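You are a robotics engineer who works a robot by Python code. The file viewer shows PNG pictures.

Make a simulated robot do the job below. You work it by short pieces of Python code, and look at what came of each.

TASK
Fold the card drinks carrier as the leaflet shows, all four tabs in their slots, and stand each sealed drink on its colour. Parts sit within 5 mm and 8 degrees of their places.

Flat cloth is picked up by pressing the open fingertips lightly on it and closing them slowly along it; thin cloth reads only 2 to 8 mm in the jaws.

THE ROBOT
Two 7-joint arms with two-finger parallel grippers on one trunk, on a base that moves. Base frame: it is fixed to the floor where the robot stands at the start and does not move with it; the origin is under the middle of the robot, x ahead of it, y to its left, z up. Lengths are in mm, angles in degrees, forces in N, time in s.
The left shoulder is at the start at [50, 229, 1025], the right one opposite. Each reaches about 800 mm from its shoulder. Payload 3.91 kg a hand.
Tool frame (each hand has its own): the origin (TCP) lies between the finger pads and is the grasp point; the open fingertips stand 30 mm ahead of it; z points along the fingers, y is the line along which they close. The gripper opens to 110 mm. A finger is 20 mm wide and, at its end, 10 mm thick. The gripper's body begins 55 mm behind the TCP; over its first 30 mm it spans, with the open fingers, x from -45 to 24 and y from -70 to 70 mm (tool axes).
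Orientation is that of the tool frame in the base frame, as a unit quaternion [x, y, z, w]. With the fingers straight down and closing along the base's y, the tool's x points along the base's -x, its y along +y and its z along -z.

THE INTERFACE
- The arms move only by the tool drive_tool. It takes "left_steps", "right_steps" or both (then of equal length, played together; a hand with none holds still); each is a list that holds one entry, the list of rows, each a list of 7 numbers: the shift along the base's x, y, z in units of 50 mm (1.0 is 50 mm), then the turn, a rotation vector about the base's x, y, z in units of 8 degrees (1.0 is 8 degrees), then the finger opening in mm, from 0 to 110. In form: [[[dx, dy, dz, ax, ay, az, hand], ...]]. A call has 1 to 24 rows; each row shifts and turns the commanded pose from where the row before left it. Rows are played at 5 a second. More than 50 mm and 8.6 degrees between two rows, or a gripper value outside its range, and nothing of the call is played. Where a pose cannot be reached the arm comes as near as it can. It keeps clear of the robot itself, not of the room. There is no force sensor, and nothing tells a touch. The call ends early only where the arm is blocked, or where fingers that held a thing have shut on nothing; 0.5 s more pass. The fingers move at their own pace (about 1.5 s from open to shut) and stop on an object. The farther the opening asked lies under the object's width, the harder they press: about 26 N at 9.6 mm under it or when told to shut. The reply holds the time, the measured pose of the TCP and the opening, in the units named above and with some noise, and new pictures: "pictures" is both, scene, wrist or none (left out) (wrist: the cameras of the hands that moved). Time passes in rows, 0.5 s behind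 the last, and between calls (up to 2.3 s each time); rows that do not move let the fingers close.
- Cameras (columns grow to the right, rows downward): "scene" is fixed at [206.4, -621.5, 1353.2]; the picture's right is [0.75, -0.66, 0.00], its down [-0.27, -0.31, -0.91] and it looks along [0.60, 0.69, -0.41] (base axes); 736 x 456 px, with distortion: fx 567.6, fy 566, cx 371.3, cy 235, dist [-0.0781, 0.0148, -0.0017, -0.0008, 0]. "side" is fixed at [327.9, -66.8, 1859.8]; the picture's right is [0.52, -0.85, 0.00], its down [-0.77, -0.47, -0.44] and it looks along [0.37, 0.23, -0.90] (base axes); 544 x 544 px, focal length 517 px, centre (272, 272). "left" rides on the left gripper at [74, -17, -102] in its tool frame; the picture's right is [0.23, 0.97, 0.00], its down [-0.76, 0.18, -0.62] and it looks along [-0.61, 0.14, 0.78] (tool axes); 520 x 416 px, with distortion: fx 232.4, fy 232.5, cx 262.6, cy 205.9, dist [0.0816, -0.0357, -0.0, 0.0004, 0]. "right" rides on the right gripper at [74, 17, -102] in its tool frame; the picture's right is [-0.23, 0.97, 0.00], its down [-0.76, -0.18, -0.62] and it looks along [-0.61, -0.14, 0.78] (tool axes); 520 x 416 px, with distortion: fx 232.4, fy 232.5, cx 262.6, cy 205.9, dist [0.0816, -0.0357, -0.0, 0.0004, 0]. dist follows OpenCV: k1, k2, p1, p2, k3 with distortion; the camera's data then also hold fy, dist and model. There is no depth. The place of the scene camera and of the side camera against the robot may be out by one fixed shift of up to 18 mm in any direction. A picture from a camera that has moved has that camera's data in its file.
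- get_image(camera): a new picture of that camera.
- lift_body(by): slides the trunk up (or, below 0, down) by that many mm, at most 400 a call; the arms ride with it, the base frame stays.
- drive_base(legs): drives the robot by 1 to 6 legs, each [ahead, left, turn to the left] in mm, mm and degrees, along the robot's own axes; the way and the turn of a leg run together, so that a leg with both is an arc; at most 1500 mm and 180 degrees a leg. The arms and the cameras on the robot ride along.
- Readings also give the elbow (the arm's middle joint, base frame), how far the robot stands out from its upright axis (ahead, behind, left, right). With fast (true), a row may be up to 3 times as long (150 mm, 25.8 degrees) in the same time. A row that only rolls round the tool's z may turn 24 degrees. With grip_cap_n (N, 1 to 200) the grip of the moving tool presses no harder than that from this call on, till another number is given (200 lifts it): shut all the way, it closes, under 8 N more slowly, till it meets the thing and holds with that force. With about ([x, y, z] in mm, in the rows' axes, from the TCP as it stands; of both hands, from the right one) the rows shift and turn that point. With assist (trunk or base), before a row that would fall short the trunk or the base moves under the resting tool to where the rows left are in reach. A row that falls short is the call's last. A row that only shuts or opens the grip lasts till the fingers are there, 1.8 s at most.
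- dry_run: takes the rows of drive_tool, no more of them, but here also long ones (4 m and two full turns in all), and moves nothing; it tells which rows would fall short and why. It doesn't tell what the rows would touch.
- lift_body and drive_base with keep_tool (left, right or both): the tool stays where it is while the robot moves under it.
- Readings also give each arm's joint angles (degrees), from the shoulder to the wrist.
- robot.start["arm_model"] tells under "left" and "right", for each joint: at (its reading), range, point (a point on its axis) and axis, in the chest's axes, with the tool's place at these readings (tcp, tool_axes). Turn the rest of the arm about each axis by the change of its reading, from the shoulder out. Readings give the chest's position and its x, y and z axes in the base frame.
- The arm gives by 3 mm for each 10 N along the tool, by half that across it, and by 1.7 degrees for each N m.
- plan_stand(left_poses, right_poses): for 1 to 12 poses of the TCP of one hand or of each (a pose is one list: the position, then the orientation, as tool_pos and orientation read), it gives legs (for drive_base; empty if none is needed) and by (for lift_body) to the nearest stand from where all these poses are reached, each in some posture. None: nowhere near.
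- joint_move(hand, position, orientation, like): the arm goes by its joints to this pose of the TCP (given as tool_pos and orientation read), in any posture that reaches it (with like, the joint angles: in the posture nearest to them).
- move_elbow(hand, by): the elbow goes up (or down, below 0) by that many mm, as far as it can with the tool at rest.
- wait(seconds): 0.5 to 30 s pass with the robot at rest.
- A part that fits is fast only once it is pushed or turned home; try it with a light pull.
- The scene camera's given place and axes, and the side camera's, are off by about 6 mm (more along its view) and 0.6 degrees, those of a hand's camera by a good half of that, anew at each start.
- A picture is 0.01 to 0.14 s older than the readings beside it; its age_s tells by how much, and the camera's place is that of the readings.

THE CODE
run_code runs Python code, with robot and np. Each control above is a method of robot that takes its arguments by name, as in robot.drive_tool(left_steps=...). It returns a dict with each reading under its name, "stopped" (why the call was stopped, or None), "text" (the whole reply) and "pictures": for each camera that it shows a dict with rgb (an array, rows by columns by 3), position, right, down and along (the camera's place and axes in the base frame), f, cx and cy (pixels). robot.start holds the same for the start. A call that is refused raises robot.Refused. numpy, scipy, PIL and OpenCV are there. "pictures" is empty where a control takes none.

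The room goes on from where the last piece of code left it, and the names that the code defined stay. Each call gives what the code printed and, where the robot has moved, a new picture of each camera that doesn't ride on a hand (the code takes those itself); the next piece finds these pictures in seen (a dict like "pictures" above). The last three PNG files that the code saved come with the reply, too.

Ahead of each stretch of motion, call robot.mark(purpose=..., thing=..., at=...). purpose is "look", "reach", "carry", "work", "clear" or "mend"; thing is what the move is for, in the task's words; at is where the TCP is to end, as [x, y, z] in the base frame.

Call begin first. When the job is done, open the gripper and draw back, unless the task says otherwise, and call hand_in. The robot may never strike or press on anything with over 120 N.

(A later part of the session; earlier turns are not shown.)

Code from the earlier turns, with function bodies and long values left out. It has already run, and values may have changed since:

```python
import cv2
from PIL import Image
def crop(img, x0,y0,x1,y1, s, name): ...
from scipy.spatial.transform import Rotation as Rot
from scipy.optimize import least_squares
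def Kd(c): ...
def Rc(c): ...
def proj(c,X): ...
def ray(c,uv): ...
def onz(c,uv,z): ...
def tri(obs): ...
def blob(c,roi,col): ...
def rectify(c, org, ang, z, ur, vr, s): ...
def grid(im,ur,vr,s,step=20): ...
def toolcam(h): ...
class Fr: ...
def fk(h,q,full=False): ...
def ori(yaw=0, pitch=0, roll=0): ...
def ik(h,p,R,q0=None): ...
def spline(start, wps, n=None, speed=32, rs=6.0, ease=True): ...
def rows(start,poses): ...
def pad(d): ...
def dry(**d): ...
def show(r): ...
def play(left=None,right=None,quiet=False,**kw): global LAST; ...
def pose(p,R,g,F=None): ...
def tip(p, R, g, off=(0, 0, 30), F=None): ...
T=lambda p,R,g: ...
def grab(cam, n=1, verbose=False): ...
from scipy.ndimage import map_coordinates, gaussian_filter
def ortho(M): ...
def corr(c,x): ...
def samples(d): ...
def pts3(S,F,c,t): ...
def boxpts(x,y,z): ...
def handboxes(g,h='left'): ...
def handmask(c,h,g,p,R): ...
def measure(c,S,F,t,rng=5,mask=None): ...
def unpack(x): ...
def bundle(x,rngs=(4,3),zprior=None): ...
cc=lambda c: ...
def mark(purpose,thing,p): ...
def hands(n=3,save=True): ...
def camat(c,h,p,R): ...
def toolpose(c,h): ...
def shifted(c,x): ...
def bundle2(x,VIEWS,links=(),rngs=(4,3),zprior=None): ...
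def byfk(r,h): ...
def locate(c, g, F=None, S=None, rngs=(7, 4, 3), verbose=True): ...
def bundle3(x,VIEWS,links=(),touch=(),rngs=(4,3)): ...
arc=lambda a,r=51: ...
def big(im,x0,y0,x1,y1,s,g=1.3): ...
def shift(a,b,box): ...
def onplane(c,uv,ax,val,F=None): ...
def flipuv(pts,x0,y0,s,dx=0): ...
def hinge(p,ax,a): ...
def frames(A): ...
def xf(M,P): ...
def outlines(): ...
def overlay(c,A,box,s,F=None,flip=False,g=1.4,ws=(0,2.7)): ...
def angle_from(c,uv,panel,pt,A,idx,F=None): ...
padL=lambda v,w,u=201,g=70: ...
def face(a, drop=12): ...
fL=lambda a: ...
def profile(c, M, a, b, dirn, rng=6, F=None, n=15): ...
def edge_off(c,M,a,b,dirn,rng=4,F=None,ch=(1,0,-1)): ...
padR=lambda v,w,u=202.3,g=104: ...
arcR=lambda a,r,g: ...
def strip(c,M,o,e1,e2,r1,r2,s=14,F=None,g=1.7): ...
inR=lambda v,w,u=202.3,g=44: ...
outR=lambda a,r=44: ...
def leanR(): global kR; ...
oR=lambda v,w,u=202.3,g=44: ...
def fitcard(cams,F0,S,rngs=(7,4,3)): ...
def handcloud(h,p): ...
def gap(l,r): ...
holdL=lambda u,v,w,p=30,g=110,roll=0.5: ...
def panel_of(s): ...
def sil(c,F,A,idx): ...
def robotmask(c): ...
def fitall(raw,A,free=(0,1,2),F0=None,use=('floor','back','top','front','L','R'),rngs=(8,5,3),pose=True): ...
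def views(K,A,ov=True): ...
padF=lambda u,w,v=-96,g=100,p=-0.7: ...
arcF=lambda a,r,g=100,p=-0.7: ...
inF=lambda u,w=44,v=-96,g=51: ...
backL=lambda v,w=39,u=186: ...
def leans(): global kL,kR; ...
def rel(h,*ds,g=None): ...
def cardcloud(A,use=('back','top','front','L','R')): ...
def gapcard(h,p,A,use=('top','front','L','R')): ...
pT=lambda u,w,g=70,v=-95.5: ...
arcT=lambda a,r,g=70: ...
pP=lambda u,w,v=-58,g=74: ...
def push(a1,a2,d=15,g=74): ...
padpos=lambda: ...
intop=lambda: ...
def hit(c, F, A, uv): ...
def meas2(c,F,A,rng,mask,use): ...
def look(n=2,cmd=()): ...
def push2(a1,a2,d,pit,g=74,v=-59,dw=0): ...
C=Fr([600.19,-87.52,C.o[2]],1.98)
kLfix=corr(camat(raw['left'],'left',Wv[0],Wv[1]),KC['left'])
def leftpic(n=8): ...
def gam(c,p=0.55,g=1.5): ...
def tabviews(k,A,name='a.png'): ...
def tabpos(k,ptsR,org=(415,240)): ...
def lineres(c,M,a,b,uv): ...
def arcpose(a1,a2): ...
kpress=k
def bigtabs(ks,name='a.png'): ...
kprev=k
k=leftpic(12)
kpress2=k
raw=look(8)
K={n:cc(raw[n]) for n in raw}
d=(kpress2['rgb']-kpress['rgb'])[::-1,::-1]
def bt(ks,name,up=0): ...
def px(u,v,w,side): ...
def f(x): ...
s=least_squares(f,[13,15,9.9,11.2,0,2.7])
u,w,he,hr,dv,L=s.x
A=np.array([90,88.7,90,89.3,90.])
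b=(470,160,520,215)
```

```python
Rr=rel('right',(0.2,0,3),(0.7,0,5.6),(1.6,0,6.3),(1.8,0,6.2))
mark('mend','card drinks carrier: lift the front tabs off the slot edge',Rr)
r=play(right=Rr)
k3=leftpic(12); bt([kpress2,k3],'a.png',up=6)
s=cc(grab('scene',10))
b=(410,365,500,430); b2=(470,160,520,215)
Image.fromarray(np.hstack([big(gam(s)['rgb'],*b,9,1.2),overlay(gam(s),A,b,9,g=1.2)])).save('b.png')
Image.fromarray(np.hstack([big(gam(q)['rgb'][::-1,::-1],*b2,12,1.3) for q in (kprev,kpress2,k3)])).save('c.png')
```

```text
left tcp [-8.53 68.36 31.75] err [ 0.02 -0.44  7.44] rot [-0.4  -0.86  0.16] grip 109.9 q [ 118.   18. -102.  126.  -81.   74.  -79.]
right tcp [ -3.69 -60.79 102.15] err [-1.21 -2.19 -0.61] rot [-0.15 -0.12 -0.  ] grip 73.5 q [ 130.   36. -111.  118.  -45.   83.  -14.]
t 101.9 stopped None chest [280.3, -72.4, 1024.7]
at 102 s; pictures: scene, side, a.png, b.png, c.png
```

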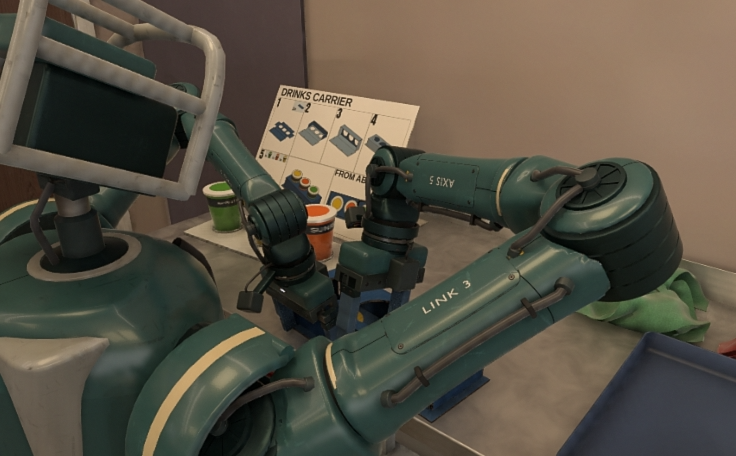

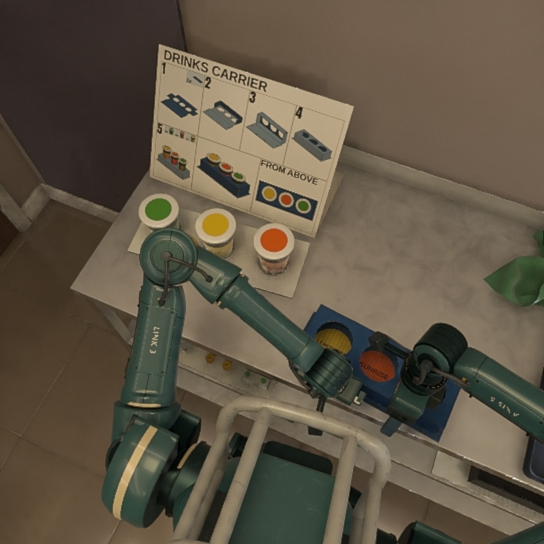

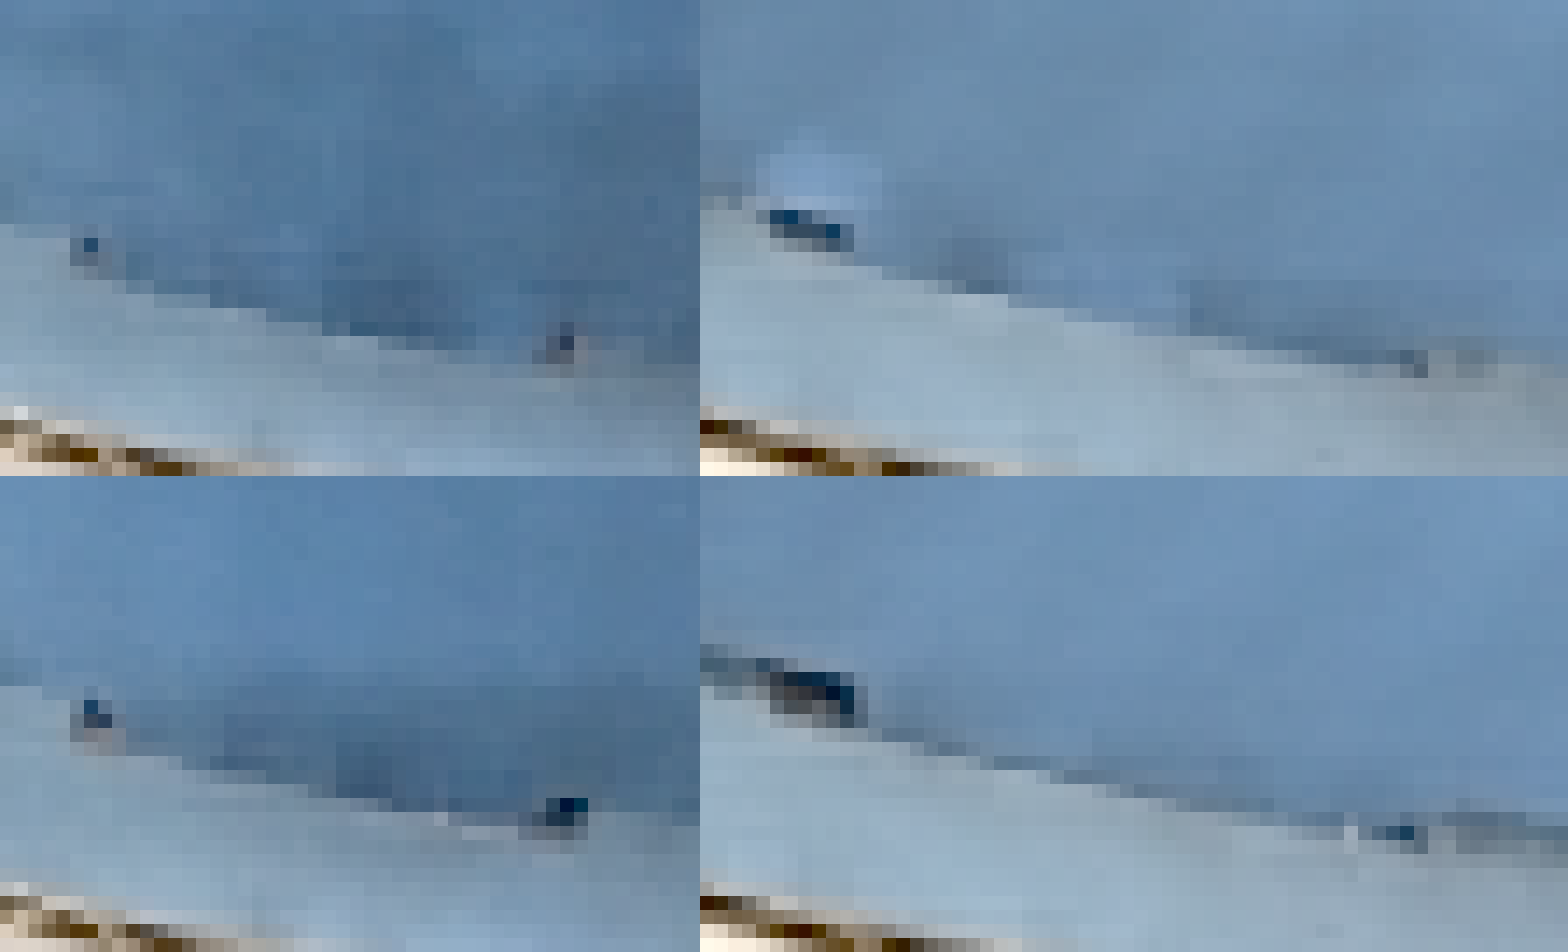

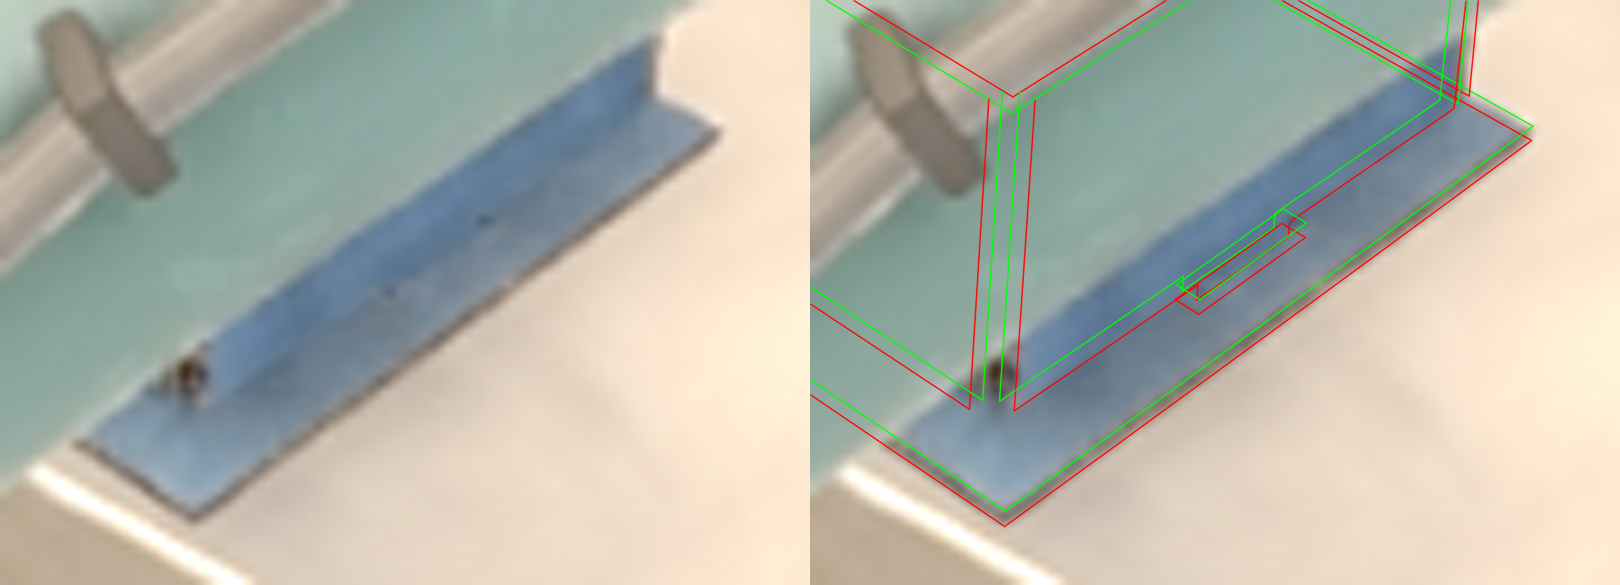

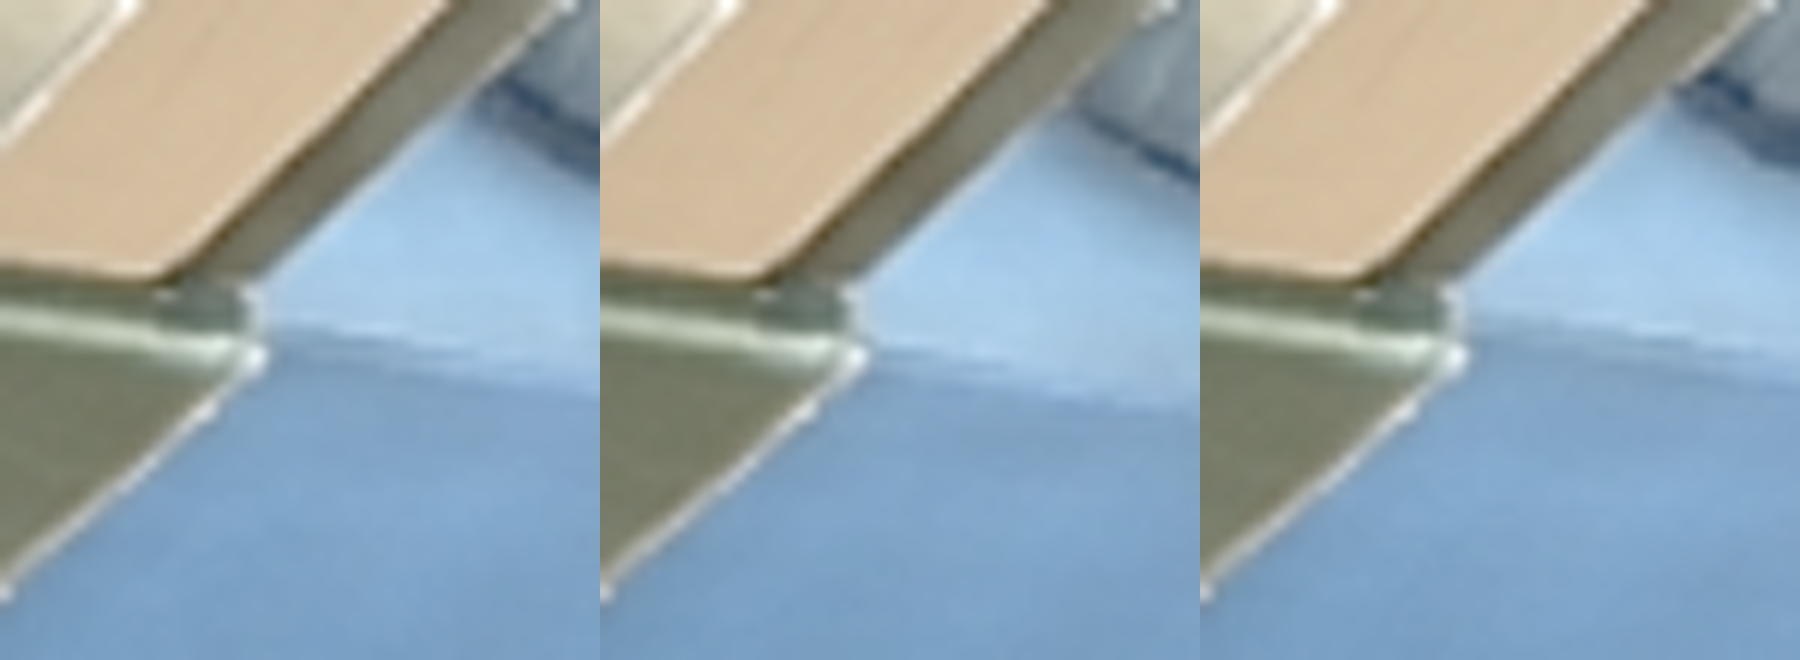

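```python
rawP=raw; KP=K
raw3=look(10); K3={n:cc(raw3[n]) for n in raw3}
f=lambda u,w:(np.array([519,415])-proj(kLfix,C.w([[u,-45,w]]))[0])*12
for d in [(1,0),(0,1)]:
    q=f(10.4+d[0],59.5+d[1])-f(10.4,59.5); print(d,q,q[1]-q[0]*0.15)
Image.fromarray(np.hstack([big(gam(q['right'])['rgb'][::-1,::-1],0,150,290,416,3,1.0) for q in (KP,K3)])).save('a.png')
d=(gam(K3['right'])['rgb']-gam(KP['right'])['rgb'])[::-1,::-1]
Image.fromarray(big(128+2*d,0,150,400,416,4,1.0)).save('b.png')
d=(gam(K3['side'])['rgb']-gam(KP['side'])['rgb']); d2=(gam(K3['scene'])['rgb']-gam(KP['scene'])['rgb'])
Image.fromarray(np.hstack([big(128+4*d,290,290,480,460,4,1.0),big(128+4*d2,265,260,500,430,4,1.0)])).save('c.png')
```

```text
(1, 0) [-15.8  -15.87] -13.50367885252258
(0, 1) [ 20.67 -22.28] -25.382267530275705
at 102 s; pictures: a.png, b.png, c.png
```

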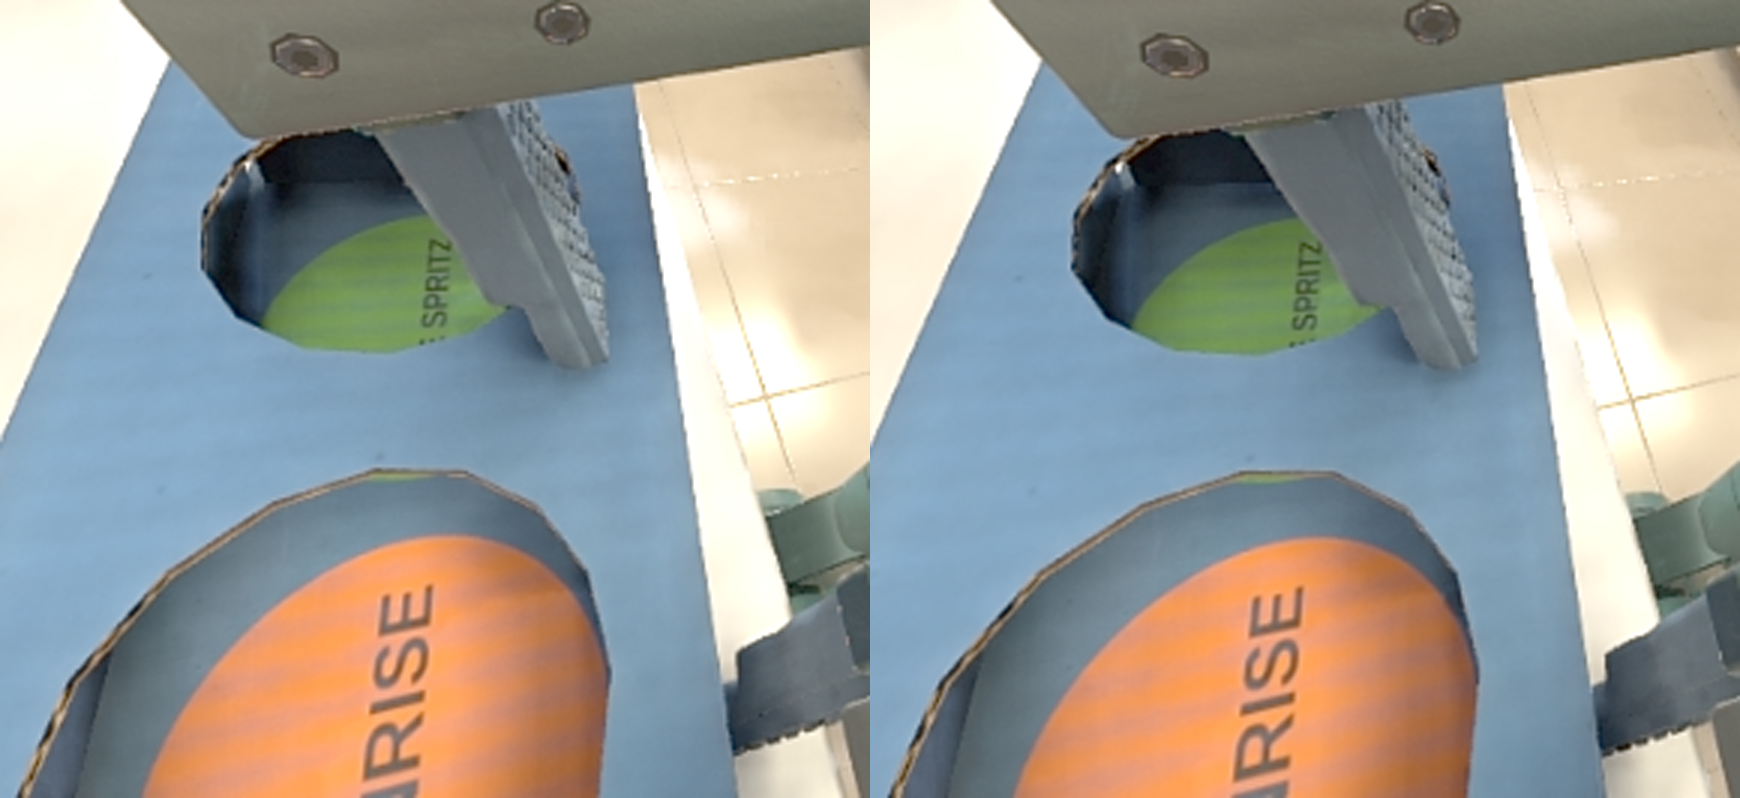

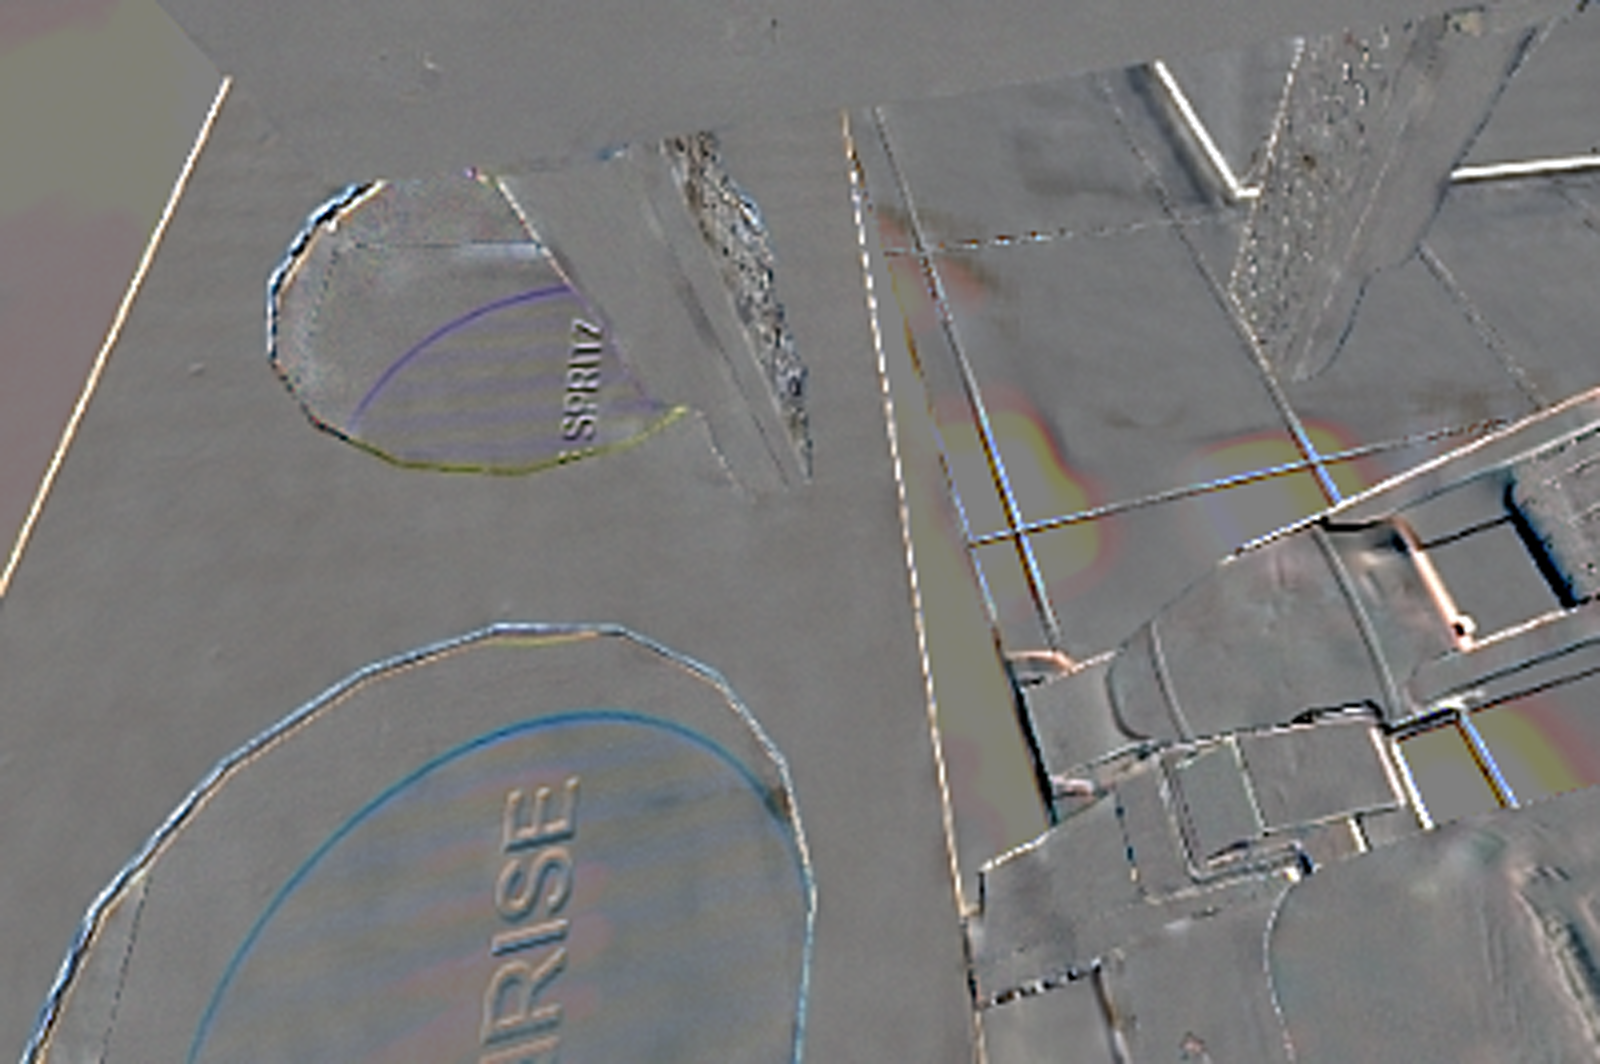

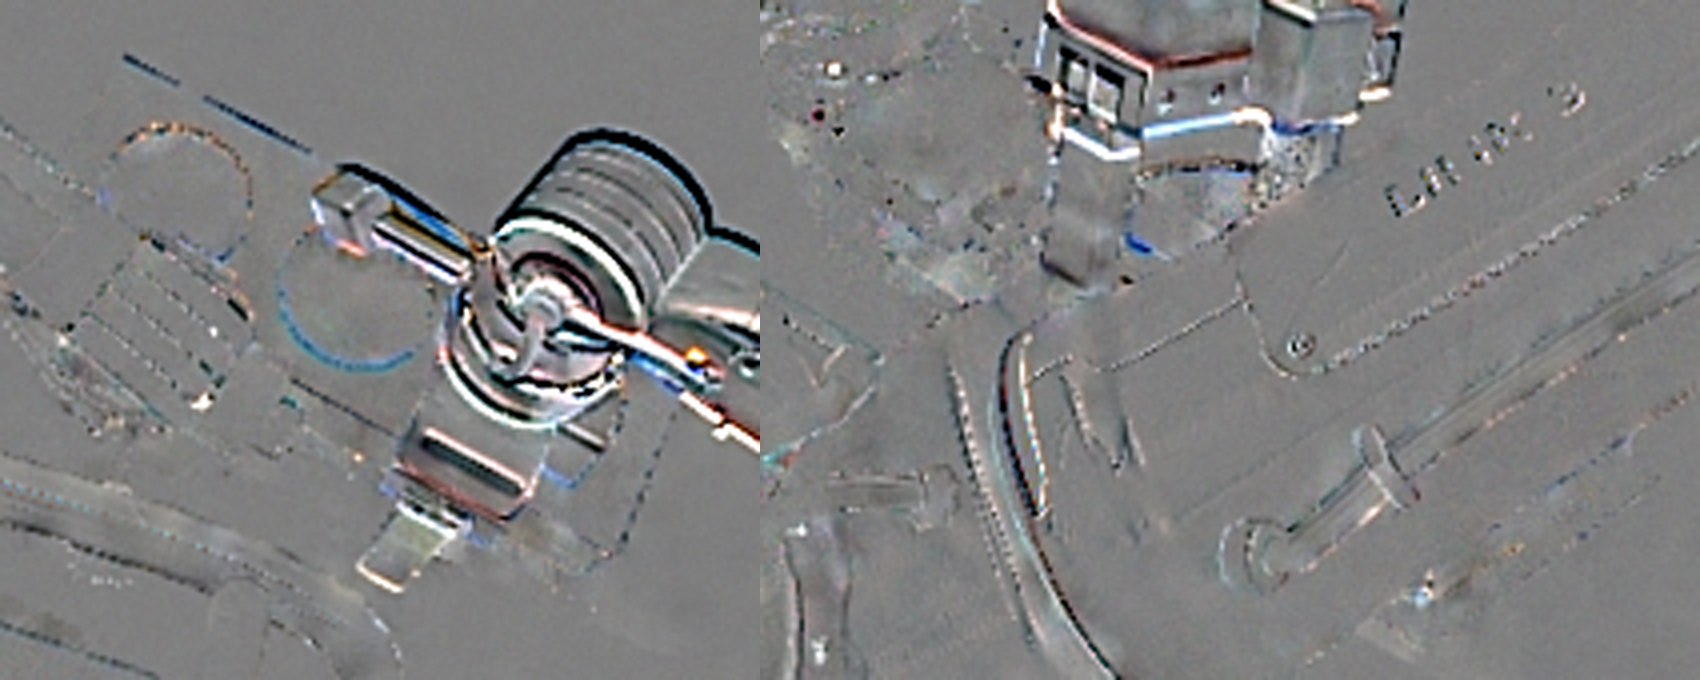

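```python
from scipy.ndimage import map_coordinates
def edgepos(c,a,b,dirn,rng=3,ch=(1,1,1),n=60):
    # sub-pixel place of a step edge along dirn (card mm), by the area rule
    a,b,dirn=[np.array(q,float) for q in (a,b,dirn)]; s=np.linspace(-rng,rng,61)
    P=np.linspace(a,b,n)[:,None]+s[None,:,None]*dirn; uv=proj(c,C.w(P.reshape(-1,3)))
    im=c['rgb']@np.array(ch,float); p=map_coordinates(im,[uv[:,1],uv[:,0]],order=1).reshape(n,-1).mean(0)
    lo,hi=p[:8].mean(),p[-8:].mean(); return round(float(rng-2*rng*np.mean((p-lo)/(hi-lo))),2)
for nm,q in (('pressed',KP),('now',K3)):
    print(nm,'rear edge of top, side cam',edgepos(q['side'],[117.85,60,57.2],[117.85,140,57.2],[1,0,0],8))
for nm,q in (('press1',kpress),('hover2',kprev),('press2',kpress2),('now',k3)):
    print(nm,'top edge (w)',edgepos(q,[10.4,-44,59.5],[10.4,-50,59.5],[0,0,1],2.5),'wall edge (w)',edgepos(q,[9.4,70,5.4],[9.4,110,5.4],[0,0,1],3.5),edgepos(q,[9.4,20,5.4],[9.4,32,5.4],[0,0,1],3.5),edgepos(q,[9.4,-22,5.4],[9.4,-31,5.4],[0,0,1],3.5,(1,0,-1)),edgepos(q,[9.4,-62,5.4],[9.4,-75,5.4],[0,0,1],3.5,(1,0,-1)))
def align(c0,c1,A0):
    # direct alignment: motion of the right hand and of the top between two pictures
    g0=gaussian_filter(gam(c0)['rgb'],(1,1,0)); g1=gaussian_filter(gam(c1)['rgb'],(1,1,0))
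    g0=g0-gaussian_filter(g0,(4,4,0)); g1=g1-gaussian_filter(g1,(4,4,0))
    def pts(polys,line=False):
        m=np.zeros((416,520),np.uint8)
        for P in polys:
            P=np.round(np.array(P)/3+[0,150]).astype(np.int32)
            cv2.polylines(m,[P],False,1,5) if line else cv2.fillPoly(m,[P],1)
        y,x=np.nonzero(m[::-1,::-1]); return np.c_[x,y].astype(float)
    T=pts([[(160,85),(10,420)],[(640,130),(718,660)],[(215,290),(240,320)],[(300,348),(385,352),(470,330)],[(170,580),(270,510),(370,472)],[(470,474),(540,515),(570,555)],[(608,680),(598,780)]],True)
    Fl=pts([[(160,785),(185,660),(300,545),(450,520),(540,550),(570,680),(560,785)],[(290,305),(275,285),(390,210),(420,240),(455,310),(400,335)]])
    Rm=pts([[(700,110),(860,90),(860,430),(770,440)],[(900,330),(1100,310),(1090,350),(900,400)]])
    M0=frames(A0)['top']; Mi=np.linalg.inv(M0); o=xf(Mi,C.l(c0['position']))[0]; v=ray(c0,T)@C.R@M0[:3,:3]; XT=o+v*(-o[2]/v[:,2])[:,None]
    XF=onplane(c0,Fl,2,2.7); XR=onplane(c0,Rm,2,-860); U=np.r_[T,Fl,Rm]; ref=g0[U[:,1].astype(int),U[:,0].astype(int)]
    tipw=c0['tp'][0]+c0['tp'][1]@[0,46,30]
    def res(x):
        c=dict(c0); R=Rot.from_rotvec(C.R@np.radians(x[3:6])).as_matrix(); c['position']=tipw+C.R@x[:3]+R@(c0['position']-tipw)
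        for kx in ('right','down','along'): c[kx]=R@c0[kx]
        A_=np.array(A0,float); A_[:2]+=x[6:8]
        uv=proj(c,C.w(np.r_[xf(frames(A_)['top'],XT),XF,XR]))
        return (np.stack([map_coordinates(g1[...,i],[uv[:,1],uv[:,0]],order=1,mode='nearest') for i in range(3)],1)-ref).ravel()
    s=least_squares(res,np.zeros(8)+.01,loss='soft_l1',f_scale=3,diff_step=None,x_scale=[1,1,1,.3,.3,.3,.5,.5]); return s.x
print('finger du dv dw, rot, da1, da2',align(KP['right'],K3['right'],[90,88.5,90,90,90]))
```

```text
pressed rear edge of top, side cam -1.22
now rear edge of top, side cam -0.7
press1 top edge (w) -0.95 wall edge (w) -0.45 -0.19 0.9 0.03
hover2 top edge (w) -0.97 wall edge (w) 0.28 0.39 2.34 1.16
press2 top edge (w) -0.95 wall edge (w) -0.37 -0.21 0.8 0.05
now top edge (w) -0.99 wall edge (w) 0.53 0.82 3.47 1.7
finger du dv dw, rot, da1, da2 [ 0.48  0.01  1.52 -0.13  0.51  0.05 -0.54  0.11]
at 102 s; pictures: none, as the robot has not moved
```

```python
Rr=rel('right',(0.7,0,0),(1.0,0,-0.6),(1.0,0,-1.6),(1.0,0,-2.8))
mark('work','card drinks carrier: lower the front tabs into their slots',Rr)
r=play(right=Rr)
def report(old):
    raw=look(8); K={n:cc(raw[n]) for n in raw}; k=leftpic(10); bt([old,k],'a.png',up=6)
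    print('rear edge',edgepos(K['side'],[117.85,60,57.2],[117.85,140,57.2],[1,0,0],8),'wall edge',edgepos(k,[9.4,70,5.4],[9.4,110,5.4],[0,0,1],3.5),edgepos(k,[9.4,20,5.4],[9.4,32,5.4],[0,0,1],3.5))
    print('finger du dv dw, rot, da1, da2',align(KP['right'],K['right'],[90,88.5,90,90,90]))
    s=K['scene']; b=(410,365,500,430)
    Image.fromarray(np.hstack([big(gam(s)['rgb'],*b,9,1.2),overlay(gam(s),[90,90,90,90,90],b,9,g=1.2)])).save('b.png')
    Image.fromarray(np.hstack([big(gam(q)['rgb'][::-1,::-1],*b2,12,1.3) for q in (kpress2,old,k)])).save('c.png')
    return K,k
K4,k4=report(k3)
```

```text
left tcp [-8.53 68.36 31.75] err [ 0.02 -0.44  7.44] rot [-0.4  -0.98  0.16] grip 109.9 q [ 118.   18. -103.  126.  -81.   74.  -79.]
right tcp [ -3.39 -60.8  101.55] err [-1.91 -2.2   1.59] rot [-0.08 -0.22 -0.09] grip 72.7 q [ 130.   36. -111.  118.  -45.   83.  -14.]
t 103.0 stopped None chest [280.0, -72.4, 1024.7]
rear edge -0.63 wall edge 0.5 0.84
finger du dv dw, rot, da1, da2 [ 1.42  0.43  1.05 -0.15  0.44 -0.02 -0.56  0.05]
at 103 s; pictures: scene, side, a.png, b.png, c.png
```

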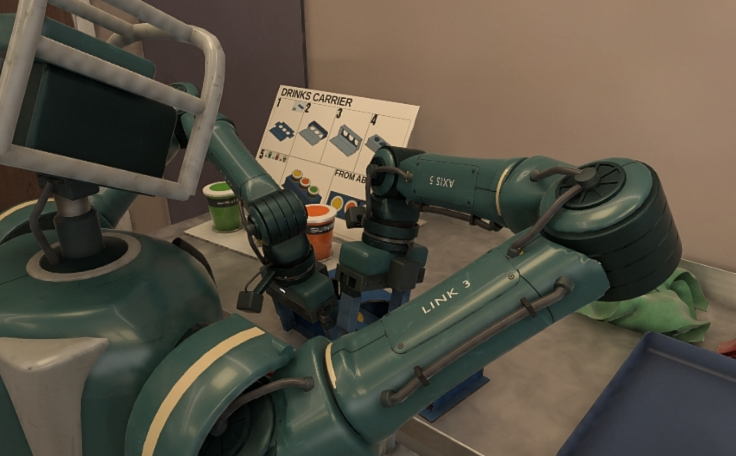

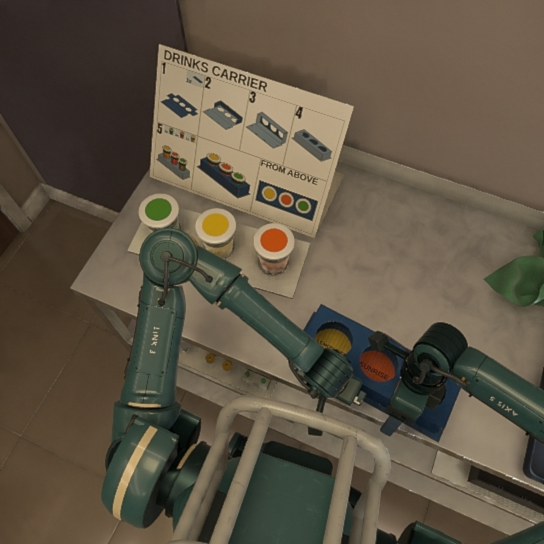

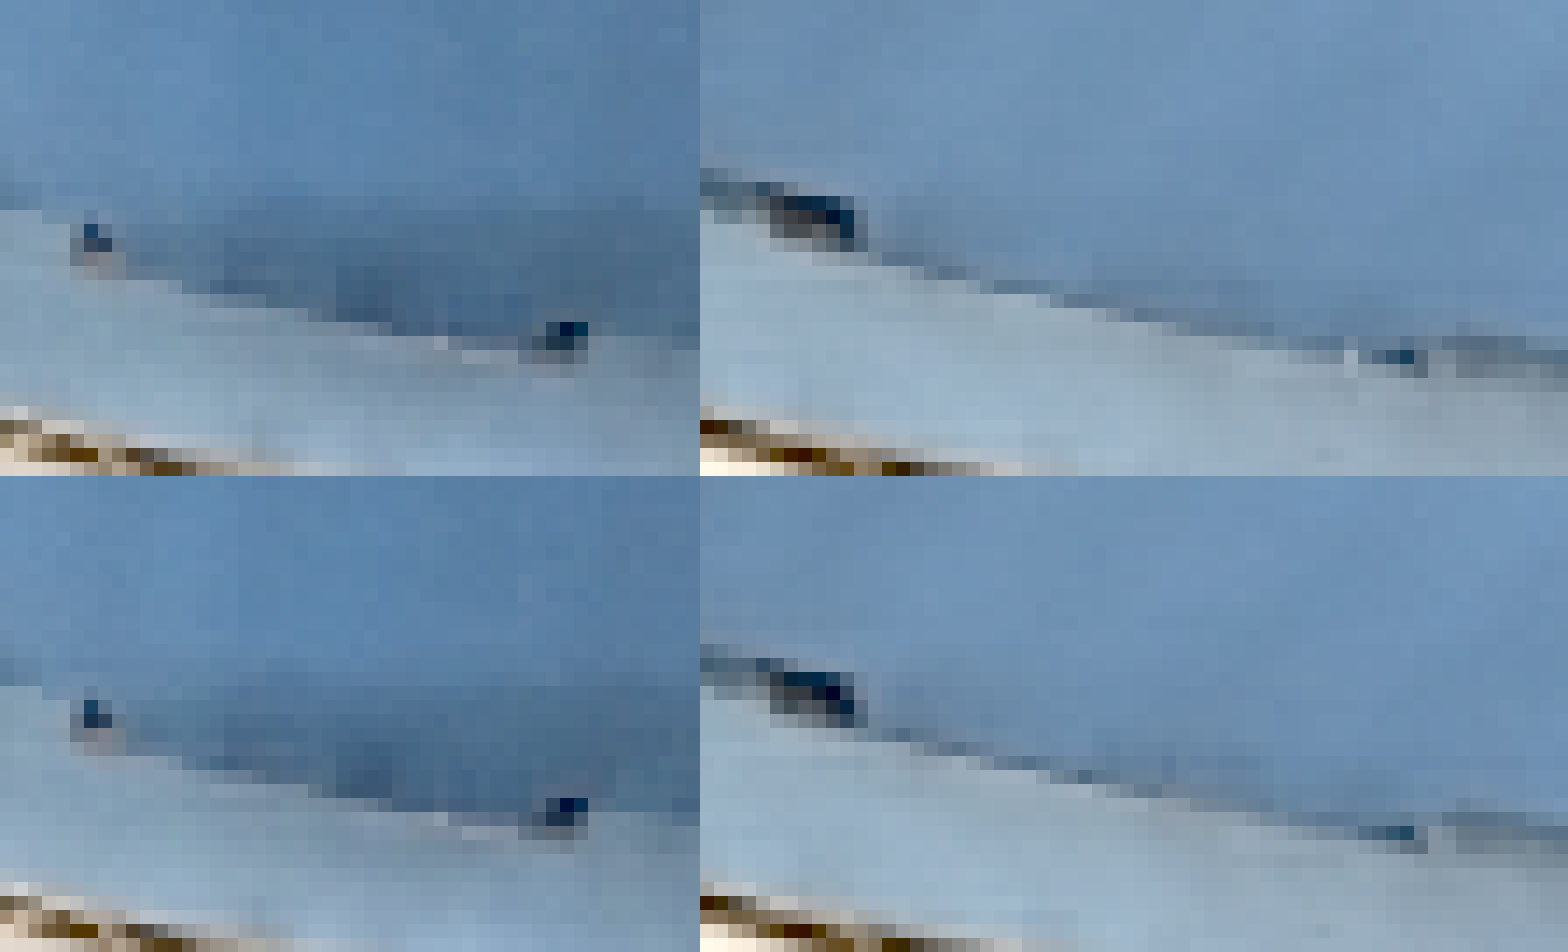

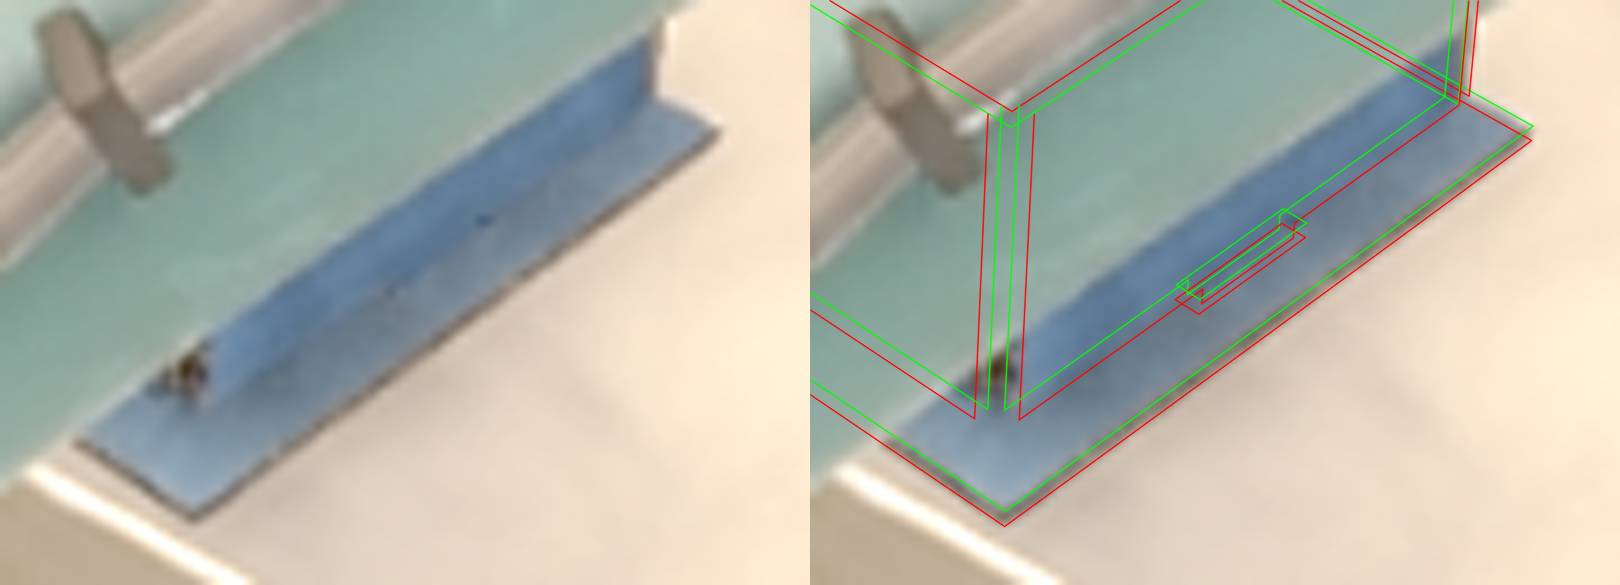

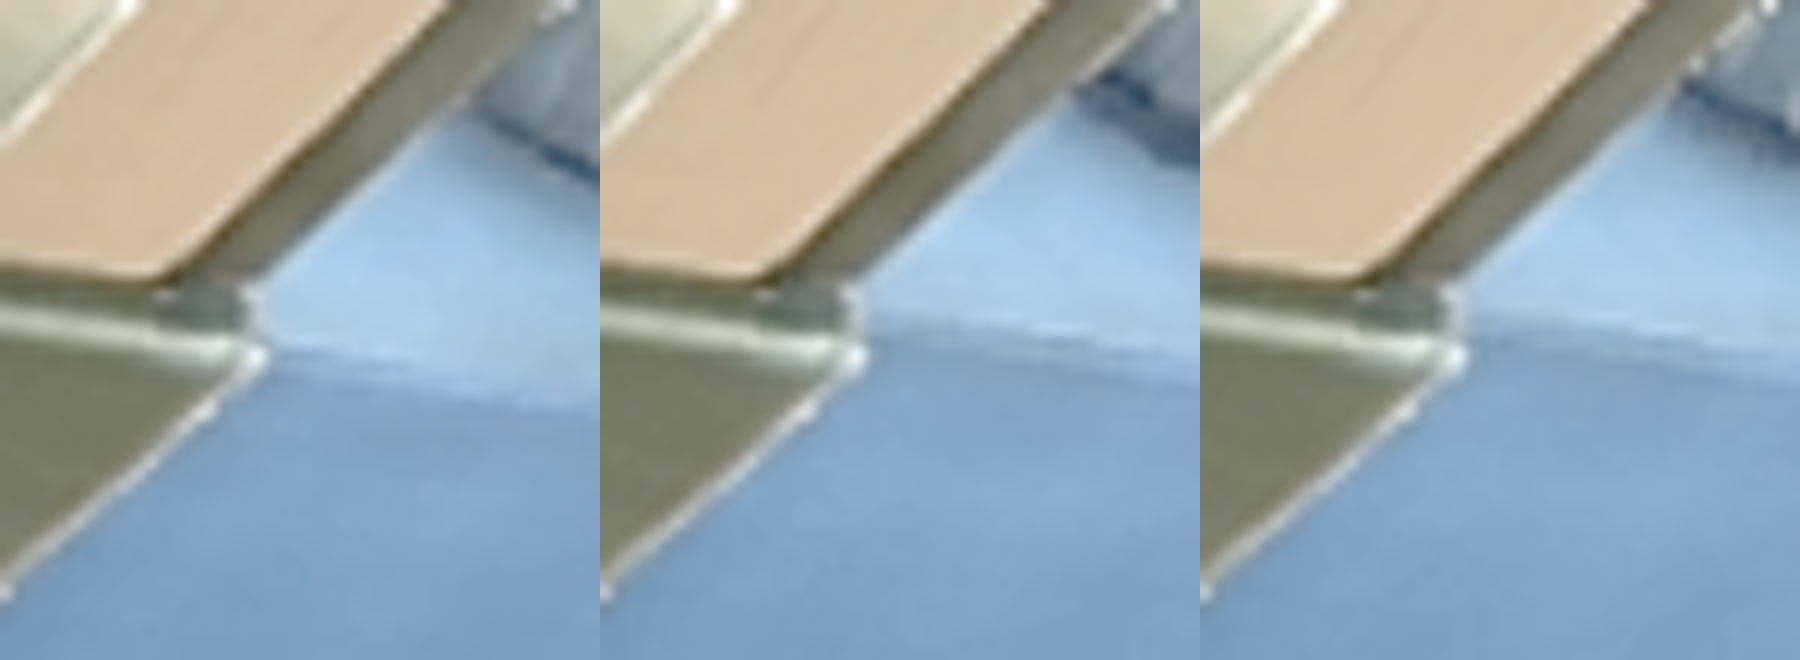

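```python
Rr=rel('right',(0.3,0,-1.0),(0.6,0,-2.2),(0.8,0,-3.5),(0.8,0,-5.0))
mark('work','card drinks carrier: press the tabs into their slots',Rr)
r=play(right=Rr)
K5,k5=report(k4)
```

```text
left tcp [-8.63 68.36 31.75] err [-0.08 -0.44  7.44] rot [-0.4  -0.98  0.16] grip 109.9 q [ 118.   18. -103.  126.  -81.   74.  -79.]
right tcp [ -4.18 -60.47  99.55] err [-3.5  -1.87  4.59] rot [ 0.02 -0.46  0.06] grip 72.1 q [ 130.   36. -111.  118.  -46.   83.  -14.]
t 104.0 stopped None chest [279.9, -74.4, 1025.6]
rear edge -1.2 wall edge -0.48 -0.18
finger du dv dw, rot, da1, da2 [ 1.28  0.44 -0.5   0.01  0.21  0.    0.    0.17]
at 104 s; pictures: scene, side, a.png, b.png, c.png
```

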